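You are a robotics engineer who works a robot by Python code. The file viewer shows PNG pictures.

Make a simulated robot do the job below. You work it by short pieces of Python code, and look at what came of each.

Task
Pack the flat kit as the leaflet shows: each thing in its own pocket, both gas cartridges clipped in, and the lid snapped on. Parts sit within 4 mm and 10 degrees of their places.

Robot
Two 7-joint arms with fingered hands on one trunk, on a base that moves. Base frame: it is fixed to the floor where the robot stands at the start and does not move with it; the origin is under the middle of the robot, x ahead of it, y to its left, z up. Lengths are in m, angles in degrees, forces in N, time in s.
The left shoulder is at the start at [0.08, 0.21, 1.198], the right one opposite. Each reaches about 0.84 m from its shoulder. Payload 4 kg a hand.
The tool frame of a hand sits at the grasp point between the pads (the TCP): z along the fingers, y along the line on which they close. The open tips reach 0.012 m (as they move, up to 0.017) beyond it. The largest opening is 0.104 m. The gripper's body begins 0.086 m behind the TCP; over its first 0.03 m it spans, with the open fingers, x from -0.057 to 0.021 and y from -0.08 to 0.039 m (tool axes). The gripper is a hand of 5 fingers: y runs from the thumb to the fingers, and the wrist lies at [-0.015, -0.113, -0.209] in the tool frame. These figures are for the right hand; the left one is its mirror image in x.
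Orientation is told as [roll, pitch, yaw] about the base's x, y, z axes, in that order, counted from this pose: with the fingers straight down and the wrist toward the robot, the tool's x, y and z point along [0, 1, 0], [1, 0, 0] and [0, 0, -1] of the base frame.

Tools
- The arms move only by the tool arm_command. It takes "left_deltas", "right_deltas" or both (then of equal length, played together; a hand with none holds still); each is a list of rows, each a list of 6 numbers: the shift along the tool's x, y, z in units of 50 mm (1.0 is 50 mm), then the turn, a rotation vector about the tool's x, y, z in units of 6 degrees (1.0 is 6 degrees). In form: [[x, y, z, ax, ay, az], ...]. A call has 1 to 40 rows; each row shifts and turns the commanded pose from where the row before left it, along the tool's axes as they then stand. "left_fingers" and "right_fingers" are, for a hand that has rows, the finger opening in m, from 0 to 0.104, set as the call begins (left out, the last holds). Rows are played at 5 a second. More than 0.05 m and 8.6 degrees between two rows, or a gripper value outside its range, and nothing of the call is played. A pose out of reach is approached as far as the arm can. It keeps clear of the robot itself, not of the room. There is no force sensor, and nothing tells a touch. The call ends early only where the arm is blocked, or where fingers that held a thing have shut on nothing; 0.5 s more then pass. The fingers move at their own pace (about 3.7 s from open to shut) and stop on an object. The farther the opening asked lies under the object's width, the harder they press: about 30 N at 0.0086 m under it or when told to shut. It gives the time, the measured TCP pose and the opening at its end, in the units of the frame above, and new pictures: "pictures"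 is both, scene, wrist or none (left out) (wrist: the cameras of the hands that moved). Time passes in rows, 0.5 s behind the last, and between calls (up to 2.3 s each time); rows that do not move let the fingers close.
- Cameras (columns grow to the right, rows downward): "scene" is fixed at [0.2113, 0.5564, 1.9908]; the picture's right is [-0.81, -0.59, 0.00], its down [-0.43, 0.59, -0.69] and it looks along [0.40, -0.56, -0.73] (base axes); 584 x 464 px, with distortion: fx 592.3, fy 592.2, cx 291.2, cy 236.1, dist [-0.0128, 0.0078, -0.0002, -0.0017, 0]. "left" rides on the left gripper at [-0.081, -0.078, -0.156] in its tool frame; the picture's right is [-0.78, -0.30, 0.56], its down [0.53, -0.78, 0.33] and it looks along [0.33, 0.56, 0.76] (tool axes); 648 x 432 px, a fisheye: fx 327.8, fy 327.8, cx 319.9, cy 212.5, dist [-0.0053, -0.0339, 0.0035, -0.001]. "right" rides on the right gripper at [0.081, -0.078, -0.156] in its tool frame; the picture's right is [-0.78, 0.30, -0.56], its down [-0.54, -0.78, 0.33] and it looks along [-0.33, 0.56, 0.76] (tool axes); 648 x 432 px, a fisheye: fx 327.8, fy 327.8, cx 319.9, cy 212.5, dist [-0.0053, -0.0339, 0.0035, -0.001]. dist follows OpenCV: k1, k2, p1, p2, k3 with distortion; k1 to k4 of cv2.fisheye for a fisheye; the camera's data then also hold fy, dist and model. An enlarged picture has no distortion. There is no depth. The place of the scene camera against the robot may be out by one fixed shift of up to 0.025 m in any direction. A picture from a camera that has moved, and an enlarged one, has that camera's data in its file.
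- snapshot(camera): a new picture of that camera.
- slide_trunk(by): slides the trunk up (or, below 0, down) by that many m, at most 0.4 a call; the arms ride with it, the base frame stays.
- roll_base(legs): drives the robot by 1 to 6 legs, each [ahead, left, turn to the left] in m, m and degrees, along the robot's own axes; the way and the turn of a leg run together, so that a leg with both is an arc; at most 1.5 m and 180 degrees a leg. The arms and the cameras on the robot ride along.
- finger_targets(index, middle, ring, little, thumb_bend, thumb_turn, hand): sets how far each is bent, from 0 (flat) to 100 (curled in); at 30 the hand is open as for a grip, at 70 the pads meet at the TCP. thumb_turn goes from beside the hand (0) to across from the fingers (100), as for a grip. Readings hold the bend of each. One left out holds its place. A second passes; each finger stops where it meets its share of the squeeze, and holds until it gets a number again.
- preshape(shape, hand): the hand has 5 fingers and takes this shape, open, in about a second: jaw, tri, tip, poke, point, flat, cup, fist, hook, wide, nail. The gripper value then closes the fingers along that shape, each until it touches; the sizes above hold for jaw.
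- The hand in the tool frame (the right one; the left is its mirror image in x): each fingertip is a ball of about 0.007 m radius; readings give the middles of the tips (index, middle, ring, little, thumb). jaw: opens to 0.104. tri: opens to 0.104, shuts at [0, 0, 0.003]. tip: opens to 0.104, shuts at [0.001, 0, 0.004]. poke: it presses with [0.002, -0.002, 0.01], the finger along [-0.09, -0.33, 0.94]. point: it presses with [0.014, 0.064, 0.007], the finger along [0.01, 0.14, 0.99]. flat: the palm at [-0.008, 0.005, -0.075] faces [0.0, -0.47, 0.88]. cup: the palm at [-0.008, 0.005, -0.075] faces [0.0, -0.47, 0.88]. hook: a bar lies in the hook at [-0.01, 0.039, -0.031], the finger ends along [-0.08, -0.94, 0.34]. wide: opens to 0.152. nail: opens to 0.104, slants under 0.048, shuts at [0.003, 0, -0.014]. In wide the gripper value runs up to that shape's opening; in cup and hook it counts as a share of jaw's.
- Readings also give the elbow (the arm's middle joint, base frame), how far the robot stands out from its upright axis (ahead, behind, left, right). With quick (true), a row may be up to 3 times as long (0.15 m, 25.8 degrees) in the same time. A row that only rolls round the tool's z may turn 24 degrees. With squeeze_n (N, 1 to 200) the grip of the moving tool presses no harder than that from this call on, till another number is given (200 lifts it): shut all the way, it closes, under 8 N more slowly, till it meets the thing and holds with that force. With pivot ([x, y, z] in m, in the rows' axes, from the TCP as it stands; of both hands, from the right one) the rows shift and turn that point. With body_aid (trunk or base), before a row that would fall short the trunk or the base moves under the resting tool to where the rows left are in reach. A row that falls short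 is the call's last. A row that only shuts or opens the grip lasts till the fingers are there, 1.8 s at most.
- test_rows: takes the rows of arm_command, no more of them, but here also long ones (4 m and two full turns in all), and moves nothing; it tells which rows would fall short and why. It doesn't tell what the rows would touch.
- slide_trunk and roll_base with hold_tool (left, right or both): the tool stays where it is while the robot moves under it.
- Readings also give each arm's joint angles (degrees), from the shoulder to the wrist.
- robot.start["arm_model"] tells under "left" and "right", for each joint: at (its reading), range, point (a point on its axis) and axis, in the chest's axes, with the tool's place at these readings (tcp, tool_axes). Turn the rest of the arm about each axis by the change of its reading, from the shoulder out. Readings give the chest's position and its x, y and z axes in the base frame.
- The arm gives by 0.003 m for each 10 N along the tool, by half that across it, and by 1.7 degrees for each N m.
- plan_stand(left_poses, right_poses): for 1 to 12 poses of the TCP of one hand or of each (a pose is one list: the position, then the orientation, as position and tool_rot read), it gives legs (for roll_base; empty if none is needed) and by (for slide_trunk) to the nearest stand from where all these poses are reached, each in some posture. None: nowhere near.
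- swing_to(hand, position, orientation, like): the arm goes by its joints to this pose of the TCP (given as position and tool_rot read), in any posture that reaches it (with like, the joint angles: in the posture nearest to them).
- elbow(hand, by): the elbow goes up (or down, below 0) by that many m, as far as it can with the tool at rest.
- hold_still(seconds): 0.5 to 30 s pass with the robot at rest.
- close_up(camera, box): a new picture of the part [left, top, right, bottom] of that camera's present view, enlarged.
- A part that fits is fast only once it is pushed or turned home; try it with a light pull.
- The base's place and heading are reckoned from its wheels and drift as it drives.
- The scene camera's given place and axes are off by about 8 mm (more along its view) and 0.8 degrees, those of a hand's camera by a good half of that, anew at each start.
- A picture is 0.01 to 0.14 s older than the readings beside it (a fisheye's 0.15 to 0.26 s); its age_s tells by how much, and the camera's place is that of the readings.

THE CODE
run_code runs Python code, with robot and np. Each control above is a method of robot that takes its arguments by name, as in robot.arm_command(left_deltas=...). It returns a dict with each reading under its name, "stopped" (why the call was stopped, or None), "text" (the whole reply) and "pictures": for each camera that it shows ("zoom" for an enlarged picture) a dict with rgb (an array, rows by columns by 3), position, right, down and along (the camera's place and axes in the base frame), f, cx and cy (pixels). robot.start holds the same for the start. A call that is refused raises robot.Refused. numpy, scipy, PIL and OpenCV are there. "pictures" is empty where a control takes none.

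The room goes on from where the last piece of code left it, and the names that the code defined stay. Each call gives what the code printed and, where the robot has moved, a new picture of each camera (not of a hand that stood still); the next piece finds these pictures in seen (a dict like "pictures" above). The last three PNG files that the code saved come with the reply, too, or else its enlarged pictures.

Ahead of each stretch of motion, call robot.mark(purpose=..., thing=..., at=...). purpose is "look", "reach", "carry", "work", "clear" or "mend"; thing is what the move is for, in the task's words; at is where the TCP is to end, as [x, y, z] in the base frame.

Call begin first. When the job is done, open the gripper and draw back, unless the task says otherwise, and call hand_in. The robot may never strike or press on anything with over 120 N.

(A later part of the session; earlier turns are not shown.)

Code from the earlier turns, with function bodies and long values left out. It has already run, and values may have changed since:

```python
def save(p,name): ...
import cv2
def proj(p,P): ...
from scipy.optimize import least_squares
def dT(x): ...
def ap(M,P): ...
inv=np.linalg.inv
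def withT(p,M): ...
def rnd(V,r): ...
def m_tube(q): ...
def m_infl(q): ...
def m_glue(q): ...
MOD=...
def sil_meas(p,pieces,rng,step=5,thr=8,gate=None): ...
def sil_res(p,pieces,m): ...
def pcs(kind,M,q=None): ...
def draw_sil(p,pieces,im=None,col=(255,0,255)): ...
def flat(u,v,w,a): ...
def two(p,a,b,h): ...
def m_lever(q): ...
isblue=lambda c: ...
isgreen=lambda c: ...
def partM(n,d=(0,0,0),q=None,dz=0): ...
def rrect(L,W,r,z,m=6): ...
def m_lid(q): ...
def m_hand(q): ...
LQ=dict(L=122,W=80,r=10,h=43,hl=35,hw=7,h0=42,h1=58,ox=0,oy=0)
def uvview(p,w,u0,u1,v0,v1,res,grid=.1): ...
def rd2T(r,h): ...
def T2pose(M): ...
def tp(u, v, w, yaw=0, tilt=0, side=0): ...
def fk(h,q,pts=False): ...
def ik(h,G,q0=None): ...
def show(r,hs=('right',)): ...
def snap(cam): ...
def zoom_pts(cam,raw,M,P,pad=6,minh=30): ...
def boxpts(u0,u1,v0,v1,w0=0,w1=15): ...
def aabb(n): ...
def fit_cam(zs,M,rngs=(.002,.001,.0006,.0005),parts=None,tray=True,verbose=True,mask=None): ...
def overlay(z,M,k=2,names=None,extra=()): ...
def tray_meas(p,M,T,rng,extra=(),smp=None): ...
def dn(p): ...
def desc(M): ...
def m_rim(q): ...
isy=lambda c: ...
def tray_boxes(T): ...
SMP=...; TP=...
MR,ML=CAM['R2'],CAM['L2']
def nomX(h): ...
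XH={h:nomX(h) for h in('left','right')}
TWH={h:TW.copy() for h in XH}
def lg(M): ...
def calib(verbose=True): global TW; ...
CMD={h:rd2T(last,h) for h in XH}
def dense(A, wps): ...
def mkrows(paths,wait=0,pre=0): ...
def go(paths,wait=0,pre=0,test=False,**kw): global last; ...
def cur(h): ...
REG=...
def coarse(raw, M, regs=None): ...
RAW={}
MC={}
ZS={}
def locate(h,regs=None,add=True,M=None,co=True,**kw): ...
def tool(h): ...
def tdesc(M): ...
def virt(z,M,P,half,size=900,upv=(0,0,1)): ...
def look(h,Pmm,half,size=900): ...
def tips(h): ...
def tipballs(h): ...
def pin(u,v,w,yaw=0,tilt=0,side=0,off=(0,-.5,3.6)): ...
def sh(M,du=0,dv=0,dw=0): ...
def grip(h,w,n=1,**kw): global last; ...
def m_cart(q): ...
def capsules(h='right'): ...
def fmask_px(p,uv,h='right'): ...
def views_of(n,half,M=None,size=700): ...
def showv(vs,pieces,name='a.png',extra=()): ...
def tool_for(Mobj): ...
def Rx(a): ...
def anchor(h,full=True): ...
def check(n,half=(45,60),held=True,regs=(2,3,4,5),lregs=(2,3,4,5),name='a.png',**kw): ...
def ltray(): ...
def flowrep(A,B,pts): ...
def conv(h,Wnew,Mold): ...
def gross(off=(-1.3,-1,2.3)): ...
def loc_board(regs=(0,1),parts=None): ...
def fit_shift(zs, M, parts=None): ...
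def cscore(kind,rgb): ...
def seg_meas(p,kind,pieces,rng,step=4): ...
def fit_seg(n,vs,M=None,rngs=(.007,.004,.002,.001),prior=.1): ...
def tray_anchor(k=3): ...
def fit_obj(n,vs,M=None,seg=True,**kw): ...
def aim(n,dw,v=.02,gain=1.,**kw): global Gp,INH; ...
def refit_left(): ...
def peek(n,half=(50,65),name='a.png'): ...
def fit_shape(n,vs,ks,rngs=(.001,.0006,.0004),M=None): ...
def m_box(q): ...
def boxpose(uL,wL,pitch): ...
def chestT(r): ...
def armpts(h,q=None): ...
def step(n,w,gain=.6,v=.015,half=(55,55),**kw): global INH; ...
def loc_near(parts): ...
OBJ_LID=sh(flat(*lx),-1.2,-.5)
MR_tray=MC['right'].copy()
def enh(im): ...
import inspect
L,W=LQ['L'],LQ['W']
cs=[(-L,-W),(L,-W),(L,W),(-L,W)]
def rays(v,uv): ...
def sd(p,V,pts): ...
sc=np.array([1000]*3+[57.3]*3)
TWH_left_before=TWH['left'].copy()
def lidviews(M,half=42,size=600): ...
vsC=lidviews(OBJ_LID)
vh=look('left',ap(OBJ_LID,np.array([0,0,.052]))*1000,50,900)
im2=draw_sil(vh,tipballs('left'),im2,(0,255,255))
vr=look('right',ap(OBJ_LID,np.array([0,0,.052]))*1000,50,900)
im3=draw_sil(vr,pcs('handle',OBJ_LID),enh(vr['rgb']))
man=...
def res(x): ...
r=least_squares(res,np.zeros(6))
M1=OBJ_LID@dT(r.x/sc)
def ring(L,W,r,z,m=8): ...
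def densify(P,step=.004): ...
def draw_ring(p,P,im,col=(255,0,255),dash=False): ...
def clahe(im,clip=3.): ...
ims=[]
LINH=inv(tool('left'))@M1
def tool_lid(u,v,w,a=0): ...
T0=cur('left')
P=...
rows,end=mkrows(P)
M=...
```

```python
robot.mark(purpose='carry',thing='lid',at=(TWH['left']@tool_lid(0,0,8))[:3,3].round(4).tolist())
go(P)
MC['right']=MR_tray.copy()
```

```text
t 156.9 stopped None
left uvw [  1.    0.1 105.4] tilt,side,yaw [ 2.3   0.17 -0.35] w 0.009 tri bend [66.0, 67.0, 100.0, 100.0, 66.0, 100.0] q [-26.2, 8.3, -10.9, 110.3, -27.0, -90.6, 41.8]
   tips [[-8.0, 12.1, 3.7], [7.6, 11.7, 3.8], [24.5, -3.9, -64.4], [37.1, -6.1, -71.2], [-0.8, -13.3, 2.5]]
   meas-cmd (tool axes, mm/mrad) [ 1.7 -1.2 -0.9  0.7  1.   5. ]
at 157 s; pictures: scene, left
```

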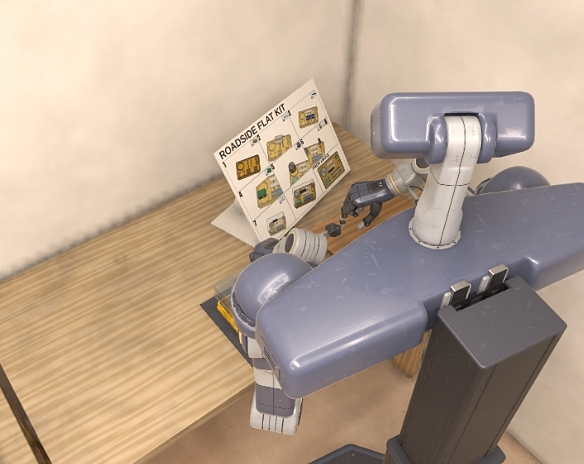

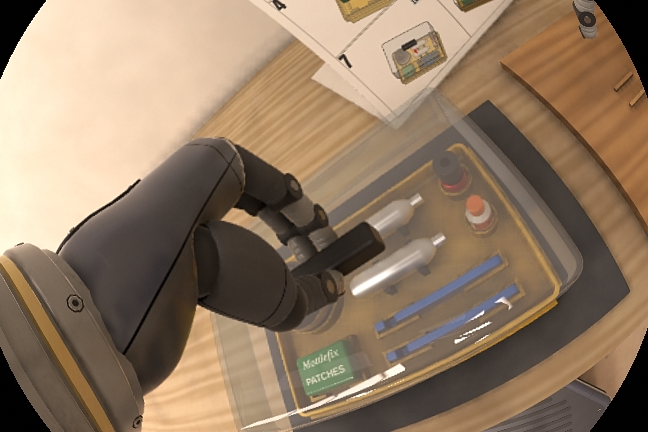

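```python
print([j['range'] for j in robot.start['arm_model']['left']['joints']] if 'joints' in robot.start['arm_model']['left'] else robot.start['arm_model']['left'])
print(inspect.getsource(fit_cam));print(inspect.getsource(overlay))
ML=locate('left',regs=(2,3,4,5),add=False,M=cur('left')@XH['left'],co=True,parts=[])
MR=locate('right',regs=(2,3,4,5),add=False,M=MR_tray,co=False,parts=[])
print((lg(inv(MR_tray)@MR)*1000).round(2))
def tile(ims,w=600):
    return np.hstack([cv2.resize(i,(int(i.shape[1]*w/i.shape[0]),w)) for i in ims])
save(tile([overlay(z,ML) for z in ZS['left']],450),'a.png')
save(tile([overlay(z,MR) for z in ZS['right']],450),'b.png')
```

```text
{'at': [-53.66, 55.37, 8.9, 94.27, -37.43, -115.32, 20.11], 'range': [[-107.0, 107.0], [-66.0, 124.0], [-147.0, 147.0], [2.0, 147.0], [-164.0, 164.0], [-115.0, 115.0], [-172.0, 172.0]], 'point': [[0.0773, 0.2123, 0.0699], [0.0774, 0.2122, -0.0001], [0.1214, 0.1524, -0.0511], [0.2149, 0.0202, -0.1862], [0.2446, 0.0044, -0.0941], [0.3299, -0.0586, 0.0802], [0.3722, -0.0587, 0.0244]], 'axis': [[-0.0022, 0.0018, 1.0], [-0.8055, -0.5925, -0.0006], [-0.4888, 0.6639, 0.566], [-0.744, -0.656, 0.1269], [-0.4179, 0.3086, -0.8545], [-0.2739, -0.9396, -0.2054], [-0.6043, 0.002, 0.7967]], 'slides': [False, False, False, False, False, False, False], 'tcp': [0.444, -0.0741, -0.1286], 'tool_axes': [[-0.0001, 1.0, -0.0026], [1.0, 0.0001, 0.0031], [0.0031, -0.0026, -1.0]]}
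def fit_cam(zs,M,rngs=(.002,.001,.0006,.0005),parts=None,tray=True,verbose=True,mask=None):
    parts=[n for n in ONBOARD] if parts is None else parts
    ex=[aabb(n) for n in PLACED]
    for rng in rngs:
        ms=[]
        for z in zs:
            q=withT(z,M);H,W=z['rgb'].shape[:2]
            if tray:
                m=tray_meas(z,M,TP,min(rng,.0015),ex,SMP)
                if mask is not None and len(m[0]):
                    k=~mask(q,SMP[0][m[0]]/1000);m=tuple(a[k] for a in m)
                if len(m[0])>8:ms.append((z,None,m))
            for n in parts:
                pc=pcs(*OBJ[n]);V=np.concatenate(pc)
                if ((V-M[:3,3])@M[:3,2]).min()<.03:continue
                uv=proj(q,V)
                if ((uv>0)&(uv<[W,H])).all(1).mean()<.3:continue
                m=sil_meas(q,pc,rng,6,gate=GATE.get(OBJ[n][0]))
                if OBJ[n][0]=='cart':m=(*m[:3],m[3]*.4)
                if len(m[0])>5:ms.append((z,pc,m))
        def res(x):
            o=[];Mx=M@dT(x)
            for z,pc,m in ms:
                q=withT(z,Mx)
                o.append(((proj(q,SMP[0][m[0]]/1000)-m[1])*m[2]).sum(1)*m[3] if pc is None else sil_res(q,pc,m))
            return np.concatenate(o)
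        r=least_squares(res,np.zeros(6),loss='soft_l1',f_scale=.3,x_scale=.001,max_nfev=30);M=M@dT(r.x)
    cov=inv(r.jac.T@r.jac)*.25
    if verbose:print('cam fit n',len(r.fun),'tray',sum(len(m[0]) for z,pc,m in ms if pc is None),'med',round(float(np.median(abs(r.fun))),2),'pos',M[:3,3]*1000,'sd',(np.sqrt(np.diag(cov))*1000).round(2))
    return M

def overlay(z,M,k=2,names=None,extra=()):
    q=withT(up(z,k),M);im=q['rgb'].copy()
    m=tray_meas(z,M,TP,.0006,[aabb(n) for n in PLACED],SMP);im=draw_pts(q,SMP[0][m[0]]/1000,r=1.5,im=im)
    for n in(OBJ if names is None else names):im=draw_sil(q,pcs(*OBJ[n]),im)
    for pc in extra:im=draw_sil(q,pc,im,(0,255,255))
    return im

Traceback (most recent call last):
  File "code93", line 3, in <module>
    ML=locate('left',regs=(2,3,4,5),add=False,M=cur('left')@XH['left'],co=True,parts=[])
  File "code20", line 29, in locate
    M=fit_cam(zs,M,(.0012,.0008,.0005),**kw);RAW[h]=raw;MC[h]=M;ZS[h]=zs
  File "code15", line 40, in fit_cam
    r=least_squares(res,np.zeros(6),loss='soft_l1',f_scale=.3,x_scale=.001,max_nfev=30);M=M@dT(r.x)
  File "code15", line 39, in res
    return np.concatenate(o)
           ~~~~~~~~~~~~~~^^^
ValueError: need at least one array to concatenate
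at 157 s; pictures: 908_zoom.png, 909_zoom.png, 910_zoom.png
```

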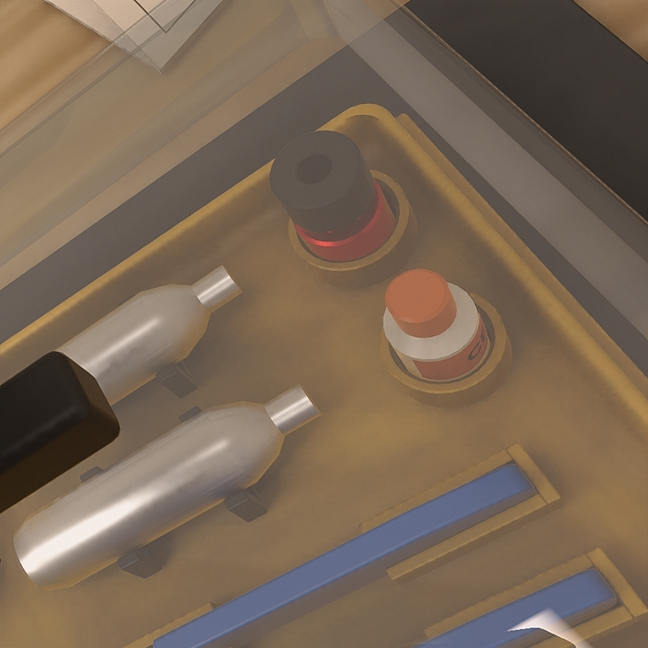

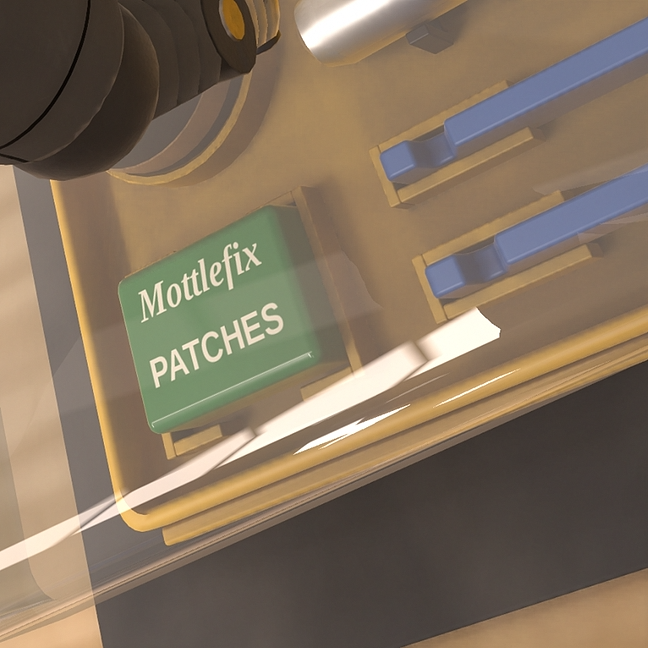

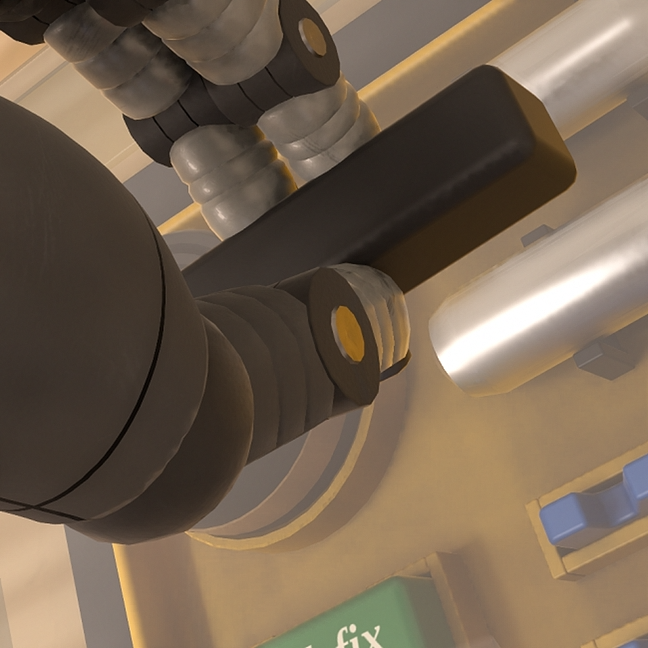

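```python
print(TP)
print([np.shape(s) for s in SMP]);print(REG)
```

```text
{'lu': np.float64(34.945168671783854), 'lv1': np.float64(-26.74529717211595), 'lv2': np.float64(-52.66773842377741), 'lL': np.float64(58.66300636067792), 'lW': np.float64(7.077722723127348), 'lg': np.float64(20.06119079447392), 'wt': np.float64(2.8257565795196333), 'lh': np.float64(8.823733480296365), 'bu': np.float64(-74.04454400410334), 'bv': np.float64(-41.15890650039211), 'bL': np.float64(29.624047746379084), 'bW': np.float64(21.66994269181864), 'bg': np.float64(12.072326053793091), 'cu': 18.0, 'cd': np.float64(15.923073379955392), 'cv1': 50.3, 'cv2': 10.3, 'cw': np.float64(2.8536379401403025), 'co': np.float64(14.207195150602015), 'ci': np.float64(11.561716211094204), 'ch': np.float64(15.125888078425234), 'Fu': np.float64(93.68690111248998), 'Fv': np.float64(49.16505347012825), 'Fr': np.float64(14.535997575835962), 'Nu': np.float64(93.70416116027172), 'Nv': np.float64(8.208043713402612), 'Nr': np.float64(13.009185889069078), 'Bu': np.float64(-73.71624708236236), 'Bv': np.float64(29.309660529879885), 'Br': np.float64(33.70215110656706), 'rh': np.float64(12.435800687404962), 'eU': np.float64(121.90000093376365), 'eV': np.float64(79.87272499048657), 'eu': np.float64(111.71945205995718), 'ev': np.float64(69.87351970213157), 'e0': np.float64(-2.7179917090387358), 'e1': np.float64(7.918343954674171)}
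[(1536, 3), (1536, 3), (1536, 3), (1536, 3), (1536,)]
[array([[ 0.22 , -0.08 ,  0.005],
       [ 0.22 , -0.08 ,  0.045],
       [ 0.22 ,  0.11 ,  0.005],
       [ 0.22 ,  0.11 ,  0.045],
       [ 0.275, -0.08 ,  0.005],
       [ 0.275, -0.08 ,  0.045],
       [ 0.275,  0.11 ,  0.005],
       [ 0.275,  0.11 ,  0.045],
       [ 0.33 , -0.08 ,  0.005],
       [ 0.33 , -0.08 ,  0.045],
       [ 0.33 ,  0.11 ,  0.005],
       [ 0.33 ,  0.11 ,  0.045]]), array([[ 0.32 , -0.08 ,  0.005],
       [ 0.32 , -0.08 ,  0.045],
       [ 0.32 ,  0.11 ,  0.005],
       [ 0.32 ,  0.11 ,  0.045],
       [ 0.405, -0.08 ,  0.005],
       [ 0.405, -0.08 ,  0.045],
       [ 0.405,  0.11 ,  0.005],
       [ 0.405,  0.11 ,  0.045],
       [ 0.49 , -0.08 ,  0.005],
       [ 0.49 , -0.08 ,  0.045],
       [ 0.49 ,  0.11 ,  0.005],
       [ 0.49 ,  0.11 ,  0.045]]), array([[ 0.    , -0.08  ,  0.    ],
       [ 0.    , -0.08  ,  0.015 ],
       [ 0.    ,  0.    ,  0.    ],
       [ 0.    ,  0.    ,  0.015 ],
       [ 0.0625, -0.08  ,  0.    ],
       [ 0.0625, -0.08  ,  0.015 ],
       [ 0.0625,  0.    ,  0.    ],
       [ 0.0625,  0.    ,  0.015 ],
       [ 0.125 , -0.08  ,  0.    ],
       [ 0.125 , -0.08  ,  0.015 ],
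       [ 0.125 ,  0.    ,  0.    ],
       [ 0.125 ,  0.    ,  0.015 ]]), array([[0.    , 0.    , 0.    ],
       [0.    , 0.    , 0.015 ],
       [0.    , 0.08  , 0.    ],
       [0.    , 0.08  , 0.015 ],
       [0.0625, 0.    , 0.    ],
       [0.0625, 0.    , 0.015 ],
       [0.0625, 0.08  , 0.    ],
       [0.0625, 0.08  , 0.015 ],
       [0.125 , 0.    , 0.    ],
       [0.125 , 0.    , 0.015 ],
       [0.125 , 0.08  , 0.    ],
       [0.125 , 0.08  , 0.015 ]]), array([[-0.125 , -0.08  ,  0.    ],
       [-0.125 , -0.08  ,  0.015 ],
       [-0.125 ,  0.    ,  0.    ],
       [-0.125 ,  0.    ,  0.015 ],
       [-0.0625, -0.08  ,  0.    ],
       [-0.0625, -0.08  ,  0.015 ],
       [-0.0625,  0.    ,  0.    ],
       [-0.0625,  0.    ,  0.015 ],
       [ 0.    , -0.08  ,  0.    ],
       [ 0.    , -0.08  ,  0.015 ],
       [ 0.    ,  0.    ,  0.    ],
       [ 0.    ,  0.    ,  0.015 ]]), array([[-0.125 ,  0.    ,  0.    ],
       [-0.125 ,  0.    ,  0.015 ],
       [-0.125 ,  0.08  ,  0.    ],
       [-0.125 ,  0.08  ,  0.015 ],
       [-0.0625,  0.    ,  0.    ],
       [-0.0625,  0.    ,  0.015 ],
       [-0.0625,  0.08  ,  0.    ],
       [-0.0625,  0.08  ,  0.015 ],
       [ 0.    ,  0.    ,  0.    ],
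       [ 0.    ,  0.    ,  0.015 ],
       [ 0.    ,  0.08  ,  0.    ],
       [ 0.    ,  0.08  ,  0.015 ]])]
at 157 s; pictures: none, as the robot has not moved
```

```python
src=inspect.getsource(tray_meas).replace("(c[:,2]<0.5*c[:,0])","(c[:,2]<YG*c[:,0])").replace("(st>18)","(st>SG)").replace("(st>6)","(st>4)")
_tray_meas_old=tray_meas
YG=0.66;SG=9
exec(src)
ML=locate('left',regs=(2,3,4,5),add=False,M=cur('left')@XH['left'],co=True,parts=[])
MR=locate('right',regs=(2,3,4,5),add=False,M=MR_tray,co=False,parts=[])
print((lg(inv(MR_tray)@MR)*1000).round(2))
def tile(ims,w=600):
    return np.hstack([cv2.resize(i,(int(i.shape[1]*w/i.shape[0]),w),interpolation=cv2.INTER_AREA) for i in ims])
save(tile([overlay(z,ML,names=[]) for z in ZS['left'][:3]],650),'a.png')
save(tile([overlay(z,MR,names=[]) for z in ZS['right']],500),'b.png')
```

```text
cam fit n 371 tray 371 med 0.26 pos [ 77.5564 -88.2083 251.8203] sd [0.49 0.44 0.25 1.66 2.06 0.74]
tool by vision [ -0.12  -0.4  103.39] [ 2.4  -0.   -0.51]  cmd [ -0.11   0.8  106.73] [ 2.41  0.15 -0.17]
cam fit n 279 tray 279 med 0.44 pos [ 311.0202 -119.4308  221.8235] sd [0.22 0.23 0.2  0.68 0.71 0.56]
tool by vision [254.84  14.01  99.4 ] [18.2   0.19 57.96]  cmd [255.  15. 100.] [18.  0. 58.]
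[ 0.13  1.22  0.49  0.91 -2.53  3.41]
at 157 s; pictures: a.png, b.png
```

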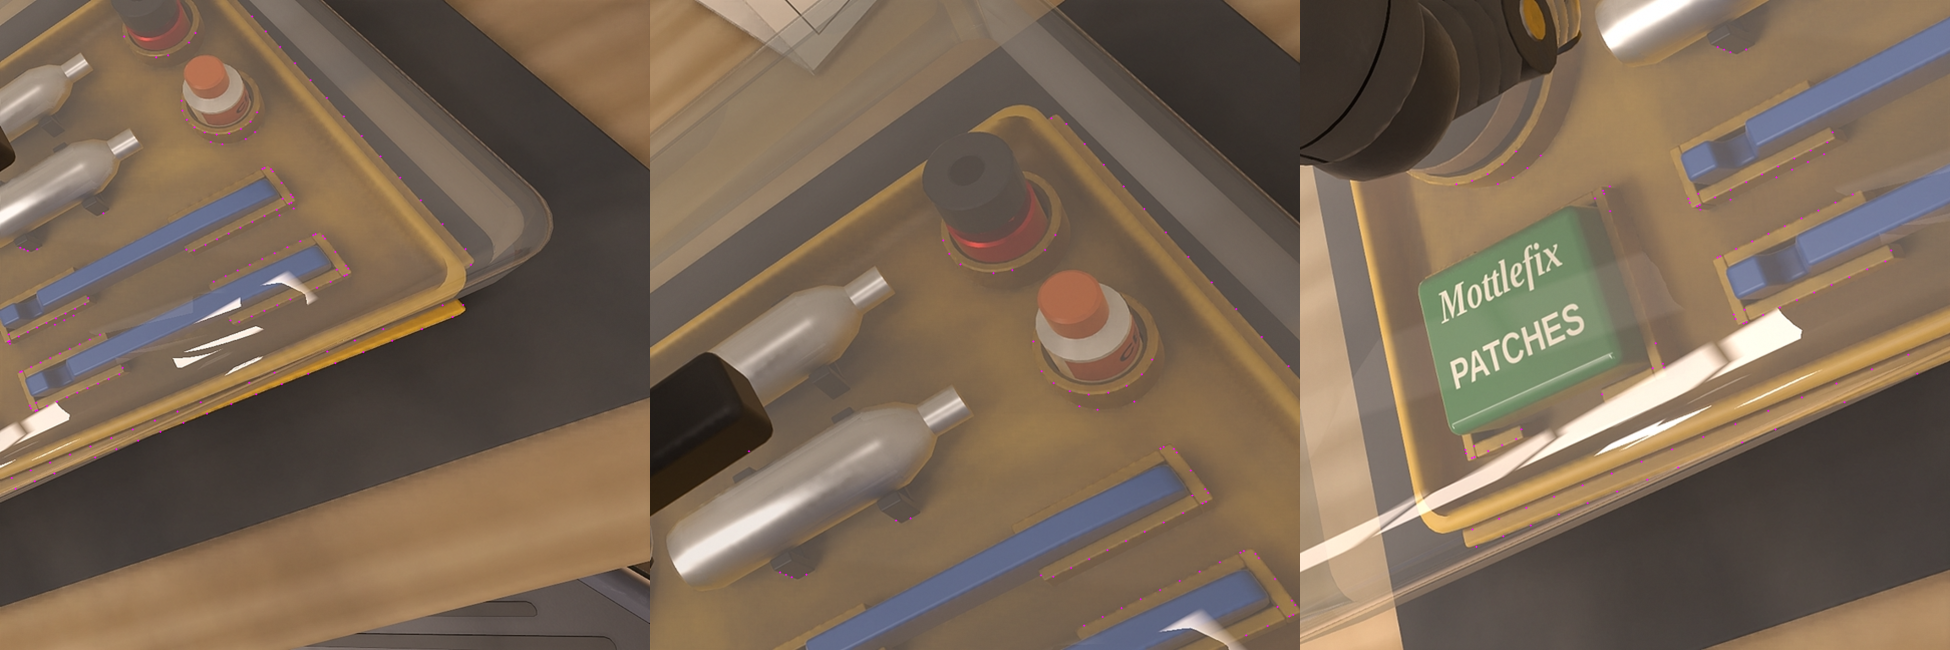

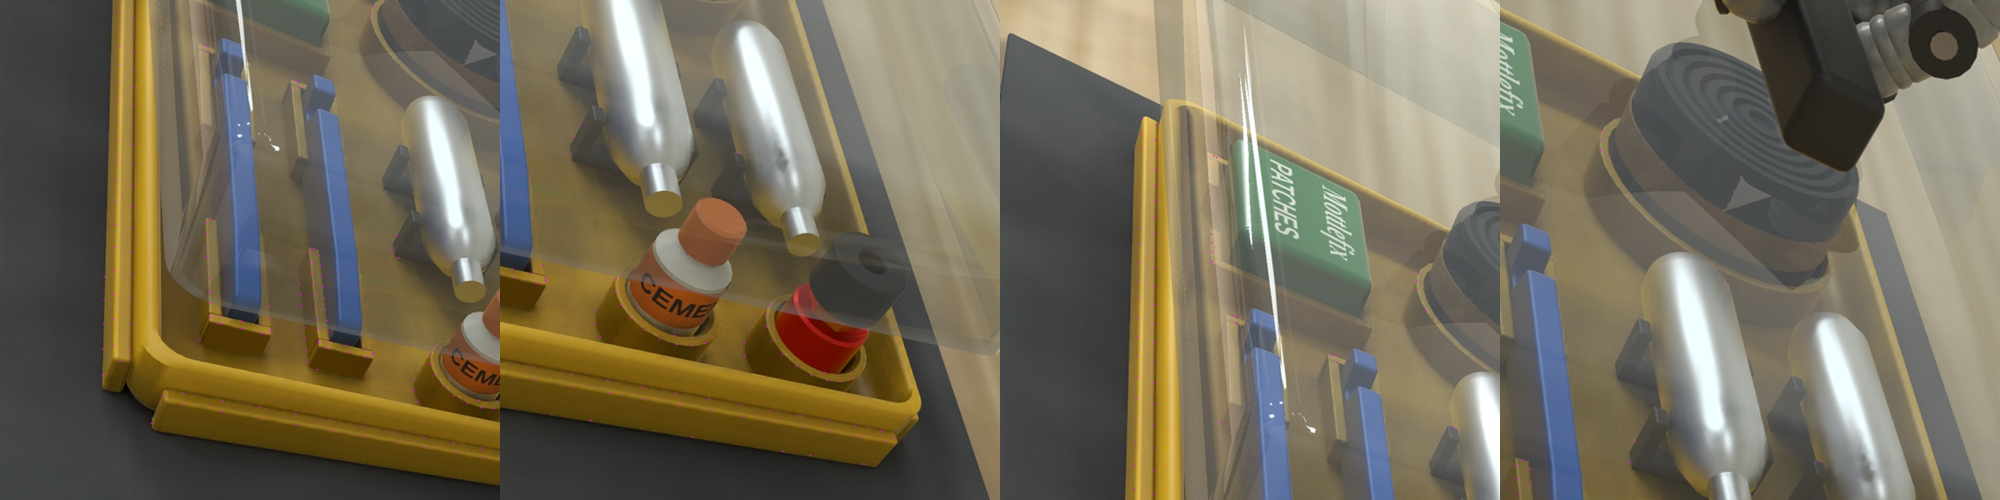

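```python
def m_tray(q):
    e=q['e'];rim=np.array(rrect(q['U'],q['V'],q['r'],-3,9)+sum([rrect(q['U']-e+e*np.cos(a),q['V']-e+e*np.cos(a),q['r']-e+e*np.cos(a),q['h']-e+e*np.sin(a),9) for a in np.linspace(0,np.pi/2,4)],[]))
    o=[rim];k=q['k']
    for s in(-1,1):
        o.append(rnd([[s*x,y*(q['ev']-k),z] for x in(q['U']-1,q['eU']-k) for y in(-1,1) for z in(q['e0']+k,q['e1']-k)],k))
        o.append(rnd([[x*(q['eu']-k),s*y,z] for y in(q['V']-1,q['eV']-k) for x in(-1,1) for z in(q['e0']+k,q['e1']-k)],k))
    return o
TQ=dict(U=118.3,V=76.3,r=8,h=16,e=1.2,eU=122,eV=80,eu=112,ev=70,e0=-3,e1=8,k=.6)
MOD['tray']=(m_tray,TQ);I4=np.eye(4)
def cviews(h,pts,half,size=600):return [look(h,p,half,size) for p in pts]
Ml=tool('left')@LINH;print(desc(Ml))
VTL=cviews('left',[(-105,-60,10),(105,-62,10),(105,62,10)],40)
VTR=cviews('right',[(-105,-62,10),(105,-62,10),(105,62,10)],40)
save(np.vstack([np.hstack([draw_sil(v,pcs('tray',I4)) for v in V]) for V in(VTL,VTR)]),'a.png')
VLL=lidviews(Ml)
VLR=[look('right',ap(Ml,np.array([x*.95,y*.93,20])/1000)*1000,42,600) for x,y in cs[:3]]
def dl(v,M):
    im=clahe(v['rgb'],2.);im=draw_sil(v,pcs('lid',M),im);return draw_ring(v,ap(M,ring(LQ['L'],LQ['W'],LQ['r'],0)),im,(0,255,0),True)
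save(np.vstack([np.hstack([dl(v,Ml) for v in V]) for V in(VLL,VLR)]),'b.png')
```

```text
(array([ 0.13, -1.22, 46.66]), array([-0.01, -0.15, -0.34]))
at 157 s; pictures: a.png, b.png
```

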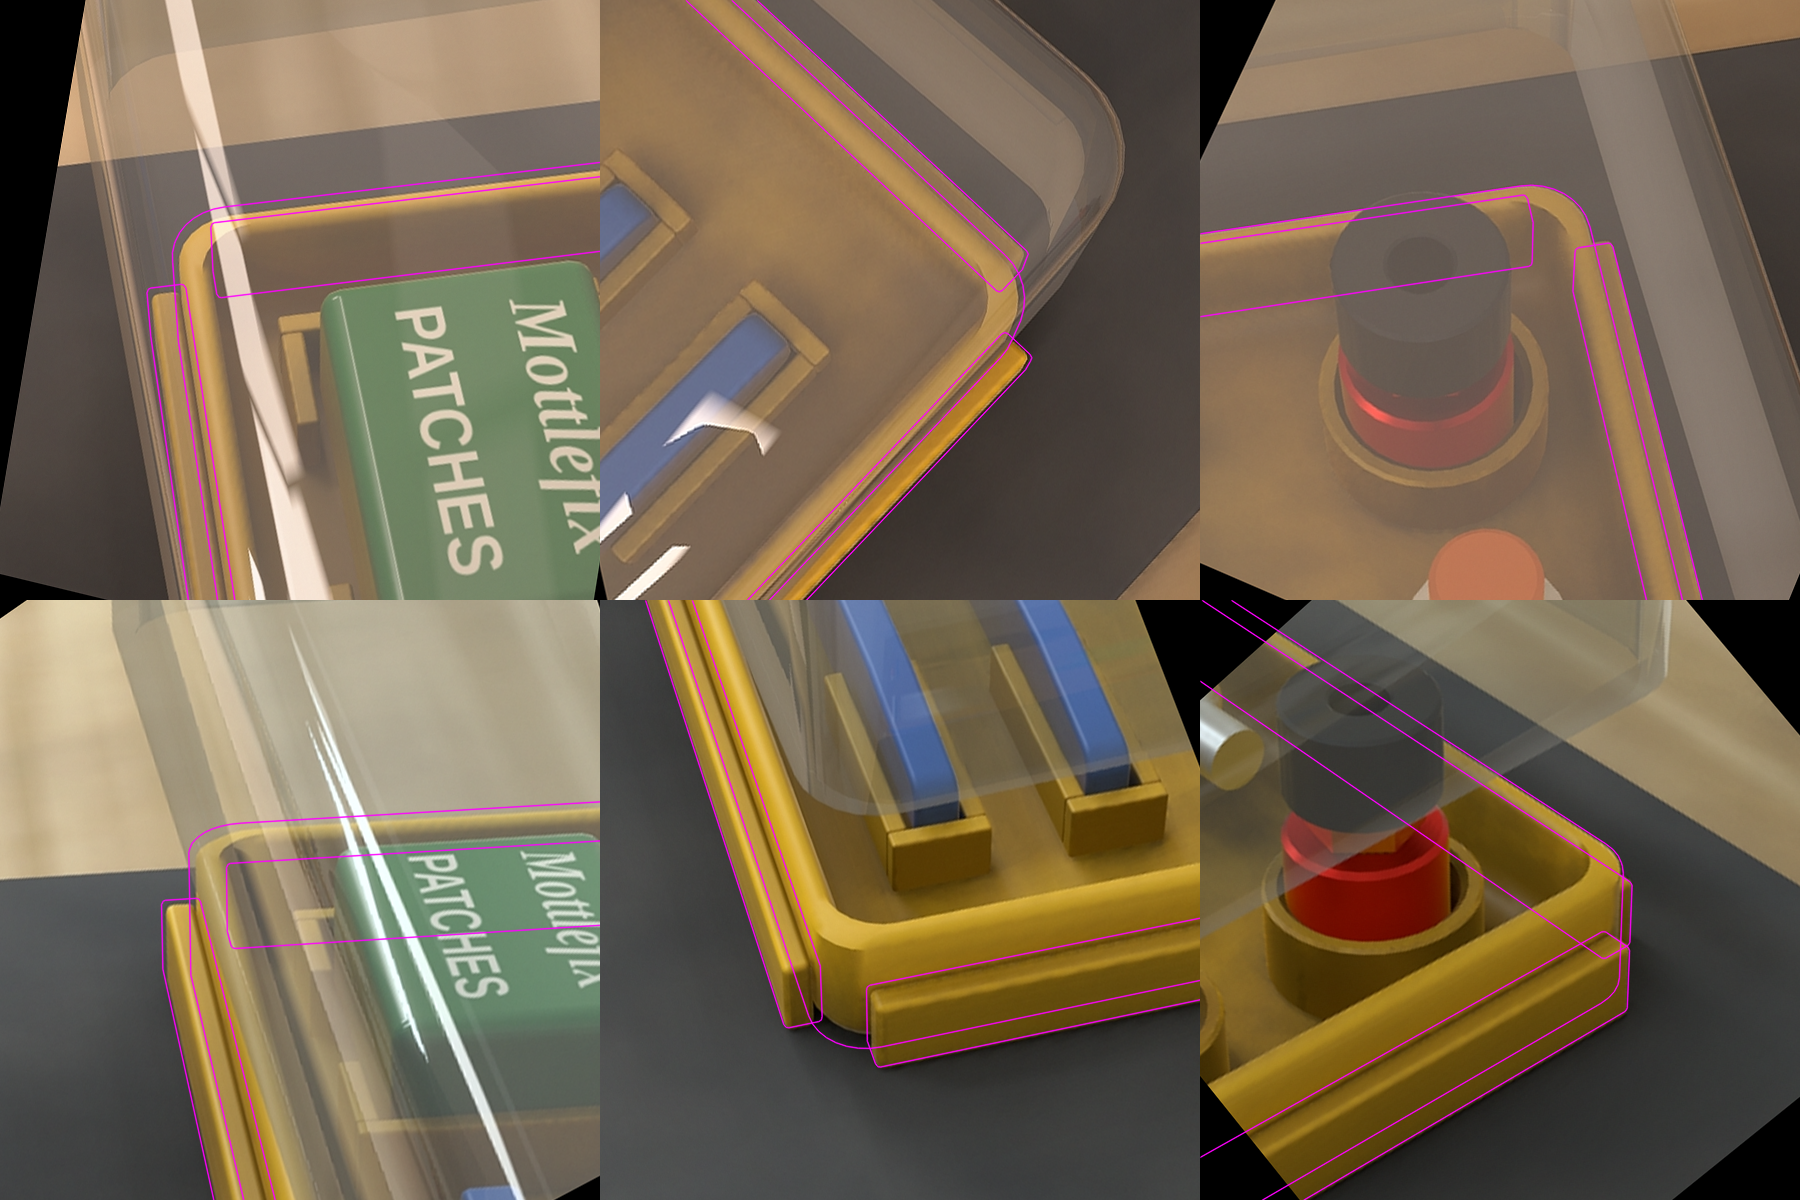

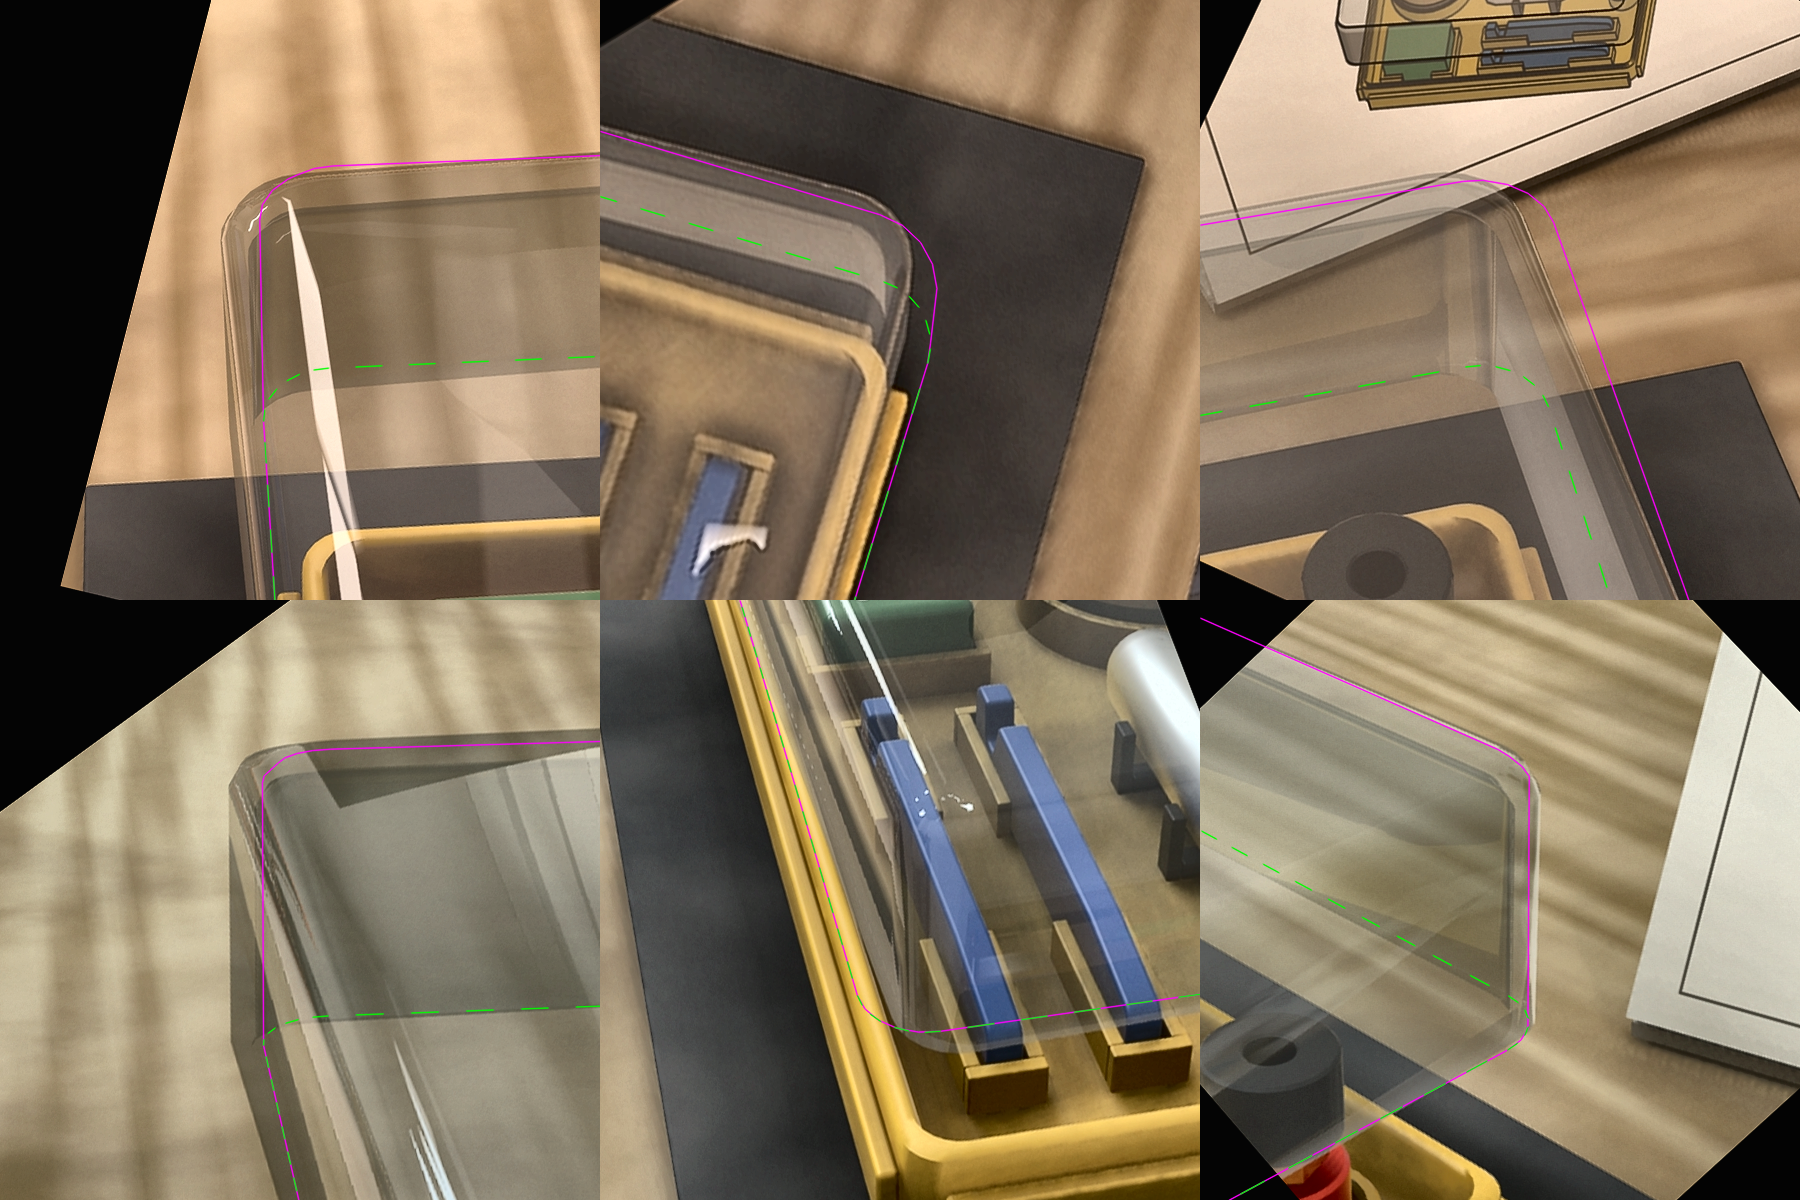

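```python
def ygate(i,o,tg):
    y=lambda c:(c[:,0]-c[:,2])/(c[:,0]+10)
    return (y(i)-y(o)>.08)&(y(i)>.33)&(y(o)<.36)&(i[:,0]>o[:,0]+12)
def hgate(i,o,tg):return (i.mean(1)<75)&(o.mean(1)>i.mean(1)+30)
def reg_views(h,Ml):
    pts=[(-105,-62),(0,-70),(105,-62),(112,0),(105,62),(0,70),(-105,62),(-112,0)]
    zs=[]
    for u,v in pts:
        Pq=np.array([[u+a,v+b,c] for a in(-1,1) for b in(-1,1) for c in(0,1)],float)
        Pq=np.array([[u+a*(50 if u==0 else 25),v+b*(35 if v==0 else 24),c] for a in(-1,1) for b in(-1,1) for c in(-3,Ml[2,3]*1000+42)])/1000
        z=zoom_pts(h,RAW[h],MC[h],Pq,2,12)
        if z is not None:zs.append(z)
    return zs
def joint(Z,Ml,rngs,tk=(),lk=(),use=('tray','lid','handle'),man=(),verbose=True):
    hs=list(Z)
    for rng in rngs:
        ms=[]
        for h in hs:
            for z in Z[h]:
                q=withT(z,MC[h])
                for kind,M,g,thr in(('tray',I4,ygate,4),('lid',Ml,None,2.5),('handle',Ml,hgate,8)):
                    if kind not in use:continue
                    pc=pcs(kind,M)
                    if ((np.concatenate(pc)-q['position'])@q['along']).min()<.02:continue
                    m=sil_meas(q,pc,rng,7,thr=thr,gate=g)
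                    if len(m[0])<6:continue
                    k=~fmask_px(q,m[1],'left');m=tuple(a[k] for a in m)
                    m=(*m[:3],np.minimum(1,m[3]*3)*(.5 if kind=='handle' else 1))
                    if len(m[0])>5:ms.append((h,z,kind,m))
        n=6*len(hs);t0=np.array([TQ[k] for k in tk],float);l0=np.array([LQ[k] for k in lk],float)
        def unpack(x):
            C={h:MC[h]@dT(x[6*i:6*i+6]/sc) for i,h in enumerate(hs)};M=Ml@dT(x[n:n+6]/sc)
            return C,M,{**TQ,**dict(zip(tk,t0+x[n+6:n+6+len(tk)]))},{**LQ,**dict(zip(lk,l0+x[n+6+len(tk):]))}
        def res(x):
            C,M,tq,lq=unpack(x);pc=dict(tray=pcs('tray',I4,tq),lid=pcs('lid',M,lq),handle=pcs('handle',M,lq))
            return np.concatenate([sil_res(withT(z,C[h]),pc[kind],m) for h,z,kind,m in ms]+[x[:n+6]*.05,x[n+6:]*.5])
        r=least_squares(res,np.zeros(n+6+len(tk)+len(lk)),loss='cauchy',f_scale=max(.35,rng*700),max_nfev=15)
        C,Ml,tq,lq=unpack(r.x);MC.update(C);TQ.update(tq);LQ.update(lq)
    if verbose:
        k=0;S={}
        for h,z,kind,m in ms:S.setdefault((h,kind),[]).append(r.fun[k:k+len(m[0])]);k+=len(m[0])
        print({k_:(len(np.concatenate(v)),round(float(np.median(abs(np.concatenate(v)))),2)) for k_,v in S.items()})
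        print('lid',*desc(Ml))
    return Ml,ms
manL=[(VLL[0],[(310,169.5),(590,152),(222,240),(229,420),(243,590)]),(VLL[1],[(5,125),(250,189),(309,305)]),(VLL[2],[(5,214),(250,174),(325,213),(478,590)]),
(VLR[0],[(230,190),(231,440),(273,590),(310,143),(590,129)]),(VLR[1],[(345,453)]),(VLR[2],[(339,200),(333,420),(290,147),(100,58)])]
r=least_squares(lambda x:np.concatenate([sd(v,pcs('lid',Ml@dT(x/sc))[0],p) for v,p in manL]),np.zeros(6));print(r.x.round(2),r.fun.round(1));Ml1=Ml@dT(r.x/sc)
Z={h:reg_views(h,Ml1) for h in('left','right')};print({h:len(Z[h]) for h in Z})
MC_save={h:MC[h].copy() for h in MC}
_,ms=joint(Z,Ml1,(.0018,.001,.0006),use=('tray',))
_,ms=joint(Z,Ml1,(.001,.0006,.0005),tk=('U','V','r','h','e','eu','ev','e0','e1','eV'),use=('tray',))
print({k:round(float(v),2) for k,v in TQ.items()})
for h in MC_save:
    if h in Z:print(h,(lg(inv(MC_save[h])@MC[h])*1000).round(2),*tdesc(tool(h)))
print((lg(inv(MR_tray)@MC['right'])*1000).round(2))
```

```text
[-0.36 -0.29 -0.19  0.22  1.25  2.37] [ 1.2 -0.5  0.2  0.7  3.4 -0.7 -2.1  0.8  3.1  0.7  0.4  0.3 -2.3 -0.8  1.4 -1.   0.4 -0.2  2.   0.9 -4.2  2.1]
{'left': 8, 'right': 8}
{('left', 'tray'): (476, 0.53), ('right', 'tray'): (628, 0.69)}
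lid [-0.23 -1.51 46.46] [0.22 1.1  2.03]
{('left', 'tray'): (452, 0.36), ('right', 'tray'): (629, 0.61)}
lid [-0.23 -1.51 46.46] [0.22 1.1  2.03]
{'U': 118.3, 'V': 76.29, 'r': 8.0, 'h': 15.99, 'e': 1.2, 'eU': 122.0, 'eV': 79.99, 'eu': 112.0, 'ev': 70.0, 'e0': -3.0, 'e1': 8.0, 'k': 0.6}
right [ 0.   -0.01 -0.02  1.1   0.14  0.15] [254.66  14.02  99.51] [18.26  0.2  57.99]
left [ 0.   -0.   -0.02 -0.01  0.35 -0.09] [ -0.06  -0.43 103.36] [ 2.39 -0.02 -0.51]
[ 0.13  1.22  0.48  2.01 -2.39  3.56]
at 157 s; pictures: 946_zoom.png, 947_zoom.png, 948_zoom.png
```

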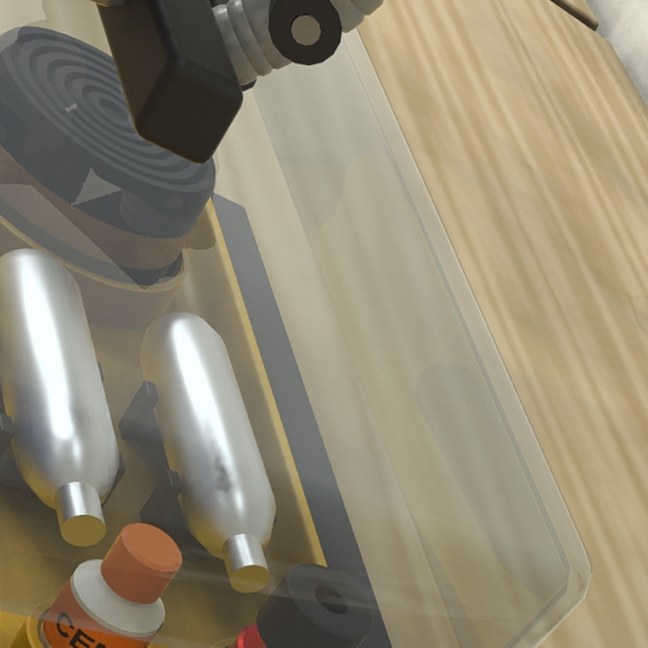

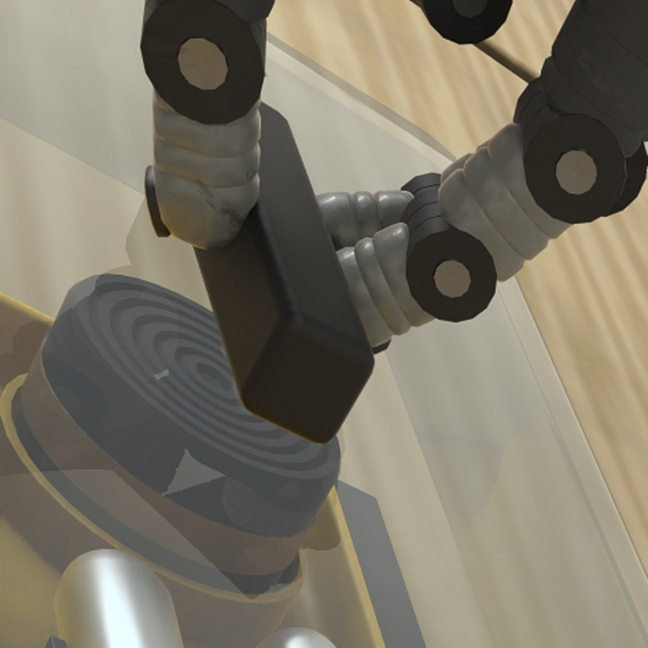

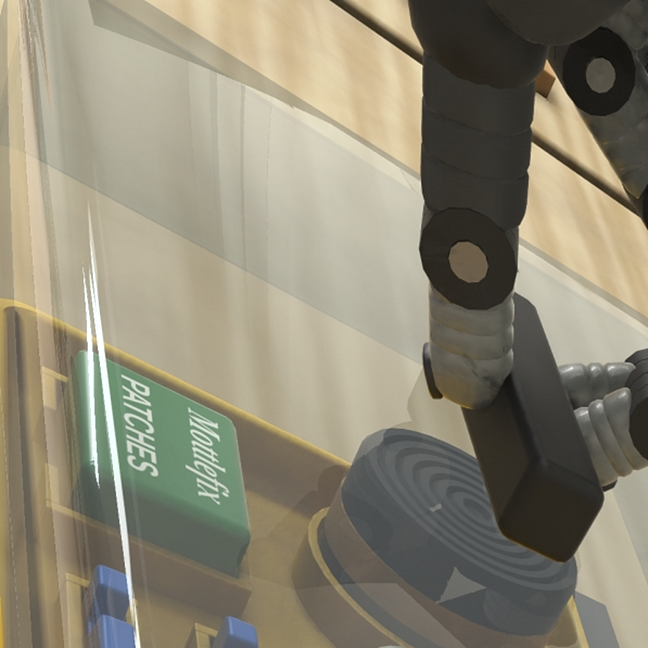

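```python
class R_:pass
def irls(res,x,fs,it=6,nprior=0):
    x=np.array(x,float);f=res(x);J=np.stack([(res(x+e*1e-3)-f)/1e-3 for e in np.eye(len(x))],1)
    for o in range(2):
        d=np.zeros(len(x))
        for i in range(it*3):
            g=f+J@d;w=1/np.sqrt(1+(g/fs)**2)
            if nprior:w[-nprior:]=1
            d=np.linalg.lstsq(J*w[:,None],-f*w,rcond=None)[0]
        x=x+d;f=res(x)
    r=R_();r.x=x;r.fun=f;r.jac=J*w[:,None];return r
src=inspect.getsource(joint).replace("r=least_squares(res,np.zeros(n+6+len(tk)+len(lk)),loss='cauchy',f_scale=max(.35,rng*700),max_nfev=15)","N_=n+6+len(tk)+len(lk);r=irls(res,np.zeros(N_),max(.4,rng*1000),nprior=N_)")
exec(src);JOINT_SRC=src
_,ms=joint(Z,Ml1,(.0018,.001,.0006),use=('tray',))
_,ms=joint(Z,Ml1,(.0012,.001,.0006,.0005),tk=('U','V','r','h','e','eu','ev','e0','e1','eV'),use=('tray',))
print({k:round(float(v),2) for k,v in TQ.items()})
for h in Z:print(h,(lg(inv(MC_save[h])@MC[h])*1000).round(2),*tdesc(tool(h)))
print((lg(inv(MR_tray)@MC['right'])*1000).round(2))
VTL=cviews('left',[(-105,-60,10),(105,-62,10),(105,62,10)],30)
VTR=cviews('right',[(-105,-62,10),(105,-62,10),(105,62,10)],30)
save(np.vstack([np.hstack([draw_sil(v,pcs('tray',I4)) for v in V]) for V in(VTL,VTR)]),'a.png')
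```

```text
{('left', 'tray'): (627, 0.49), ('right', 'tray'): (537, 2.03)}
lid [-0.23 -1.51 46.46] [0.22 1.1  2.03]
{('left', 'tray'): (591, 0.54), ('right', 'tray'): (314, 0.83)}
lid [-0.23 -1.51 46.46] [0.22 1.1  2.03]
{'U': 118.46, 'V': 75.73, 'r': 9.05, 'h': 21.25, 'e': 2.52, 'eU': 122.0, 'eV': 79.25, 'eu': 112.03, 'ev': 69.16, 'e0': -1.87, 'e1': 12.46, 'k': 0.6}
left [  6.03  -3.19  -4.86  -1.52 -28.58  12.78] [  3.38  -1.19 107.92] [ 2.97  1.7  -0.4 ]
right [-11.64  13.35  -0.86  41.62  34.95  10.39] [257.55  11.05  92.63] [21.32 -0.36 57.99]
[-11.55  14.54  -0.38  42.46  32.49  13.86]
at 157 s; pictures: a.png
```

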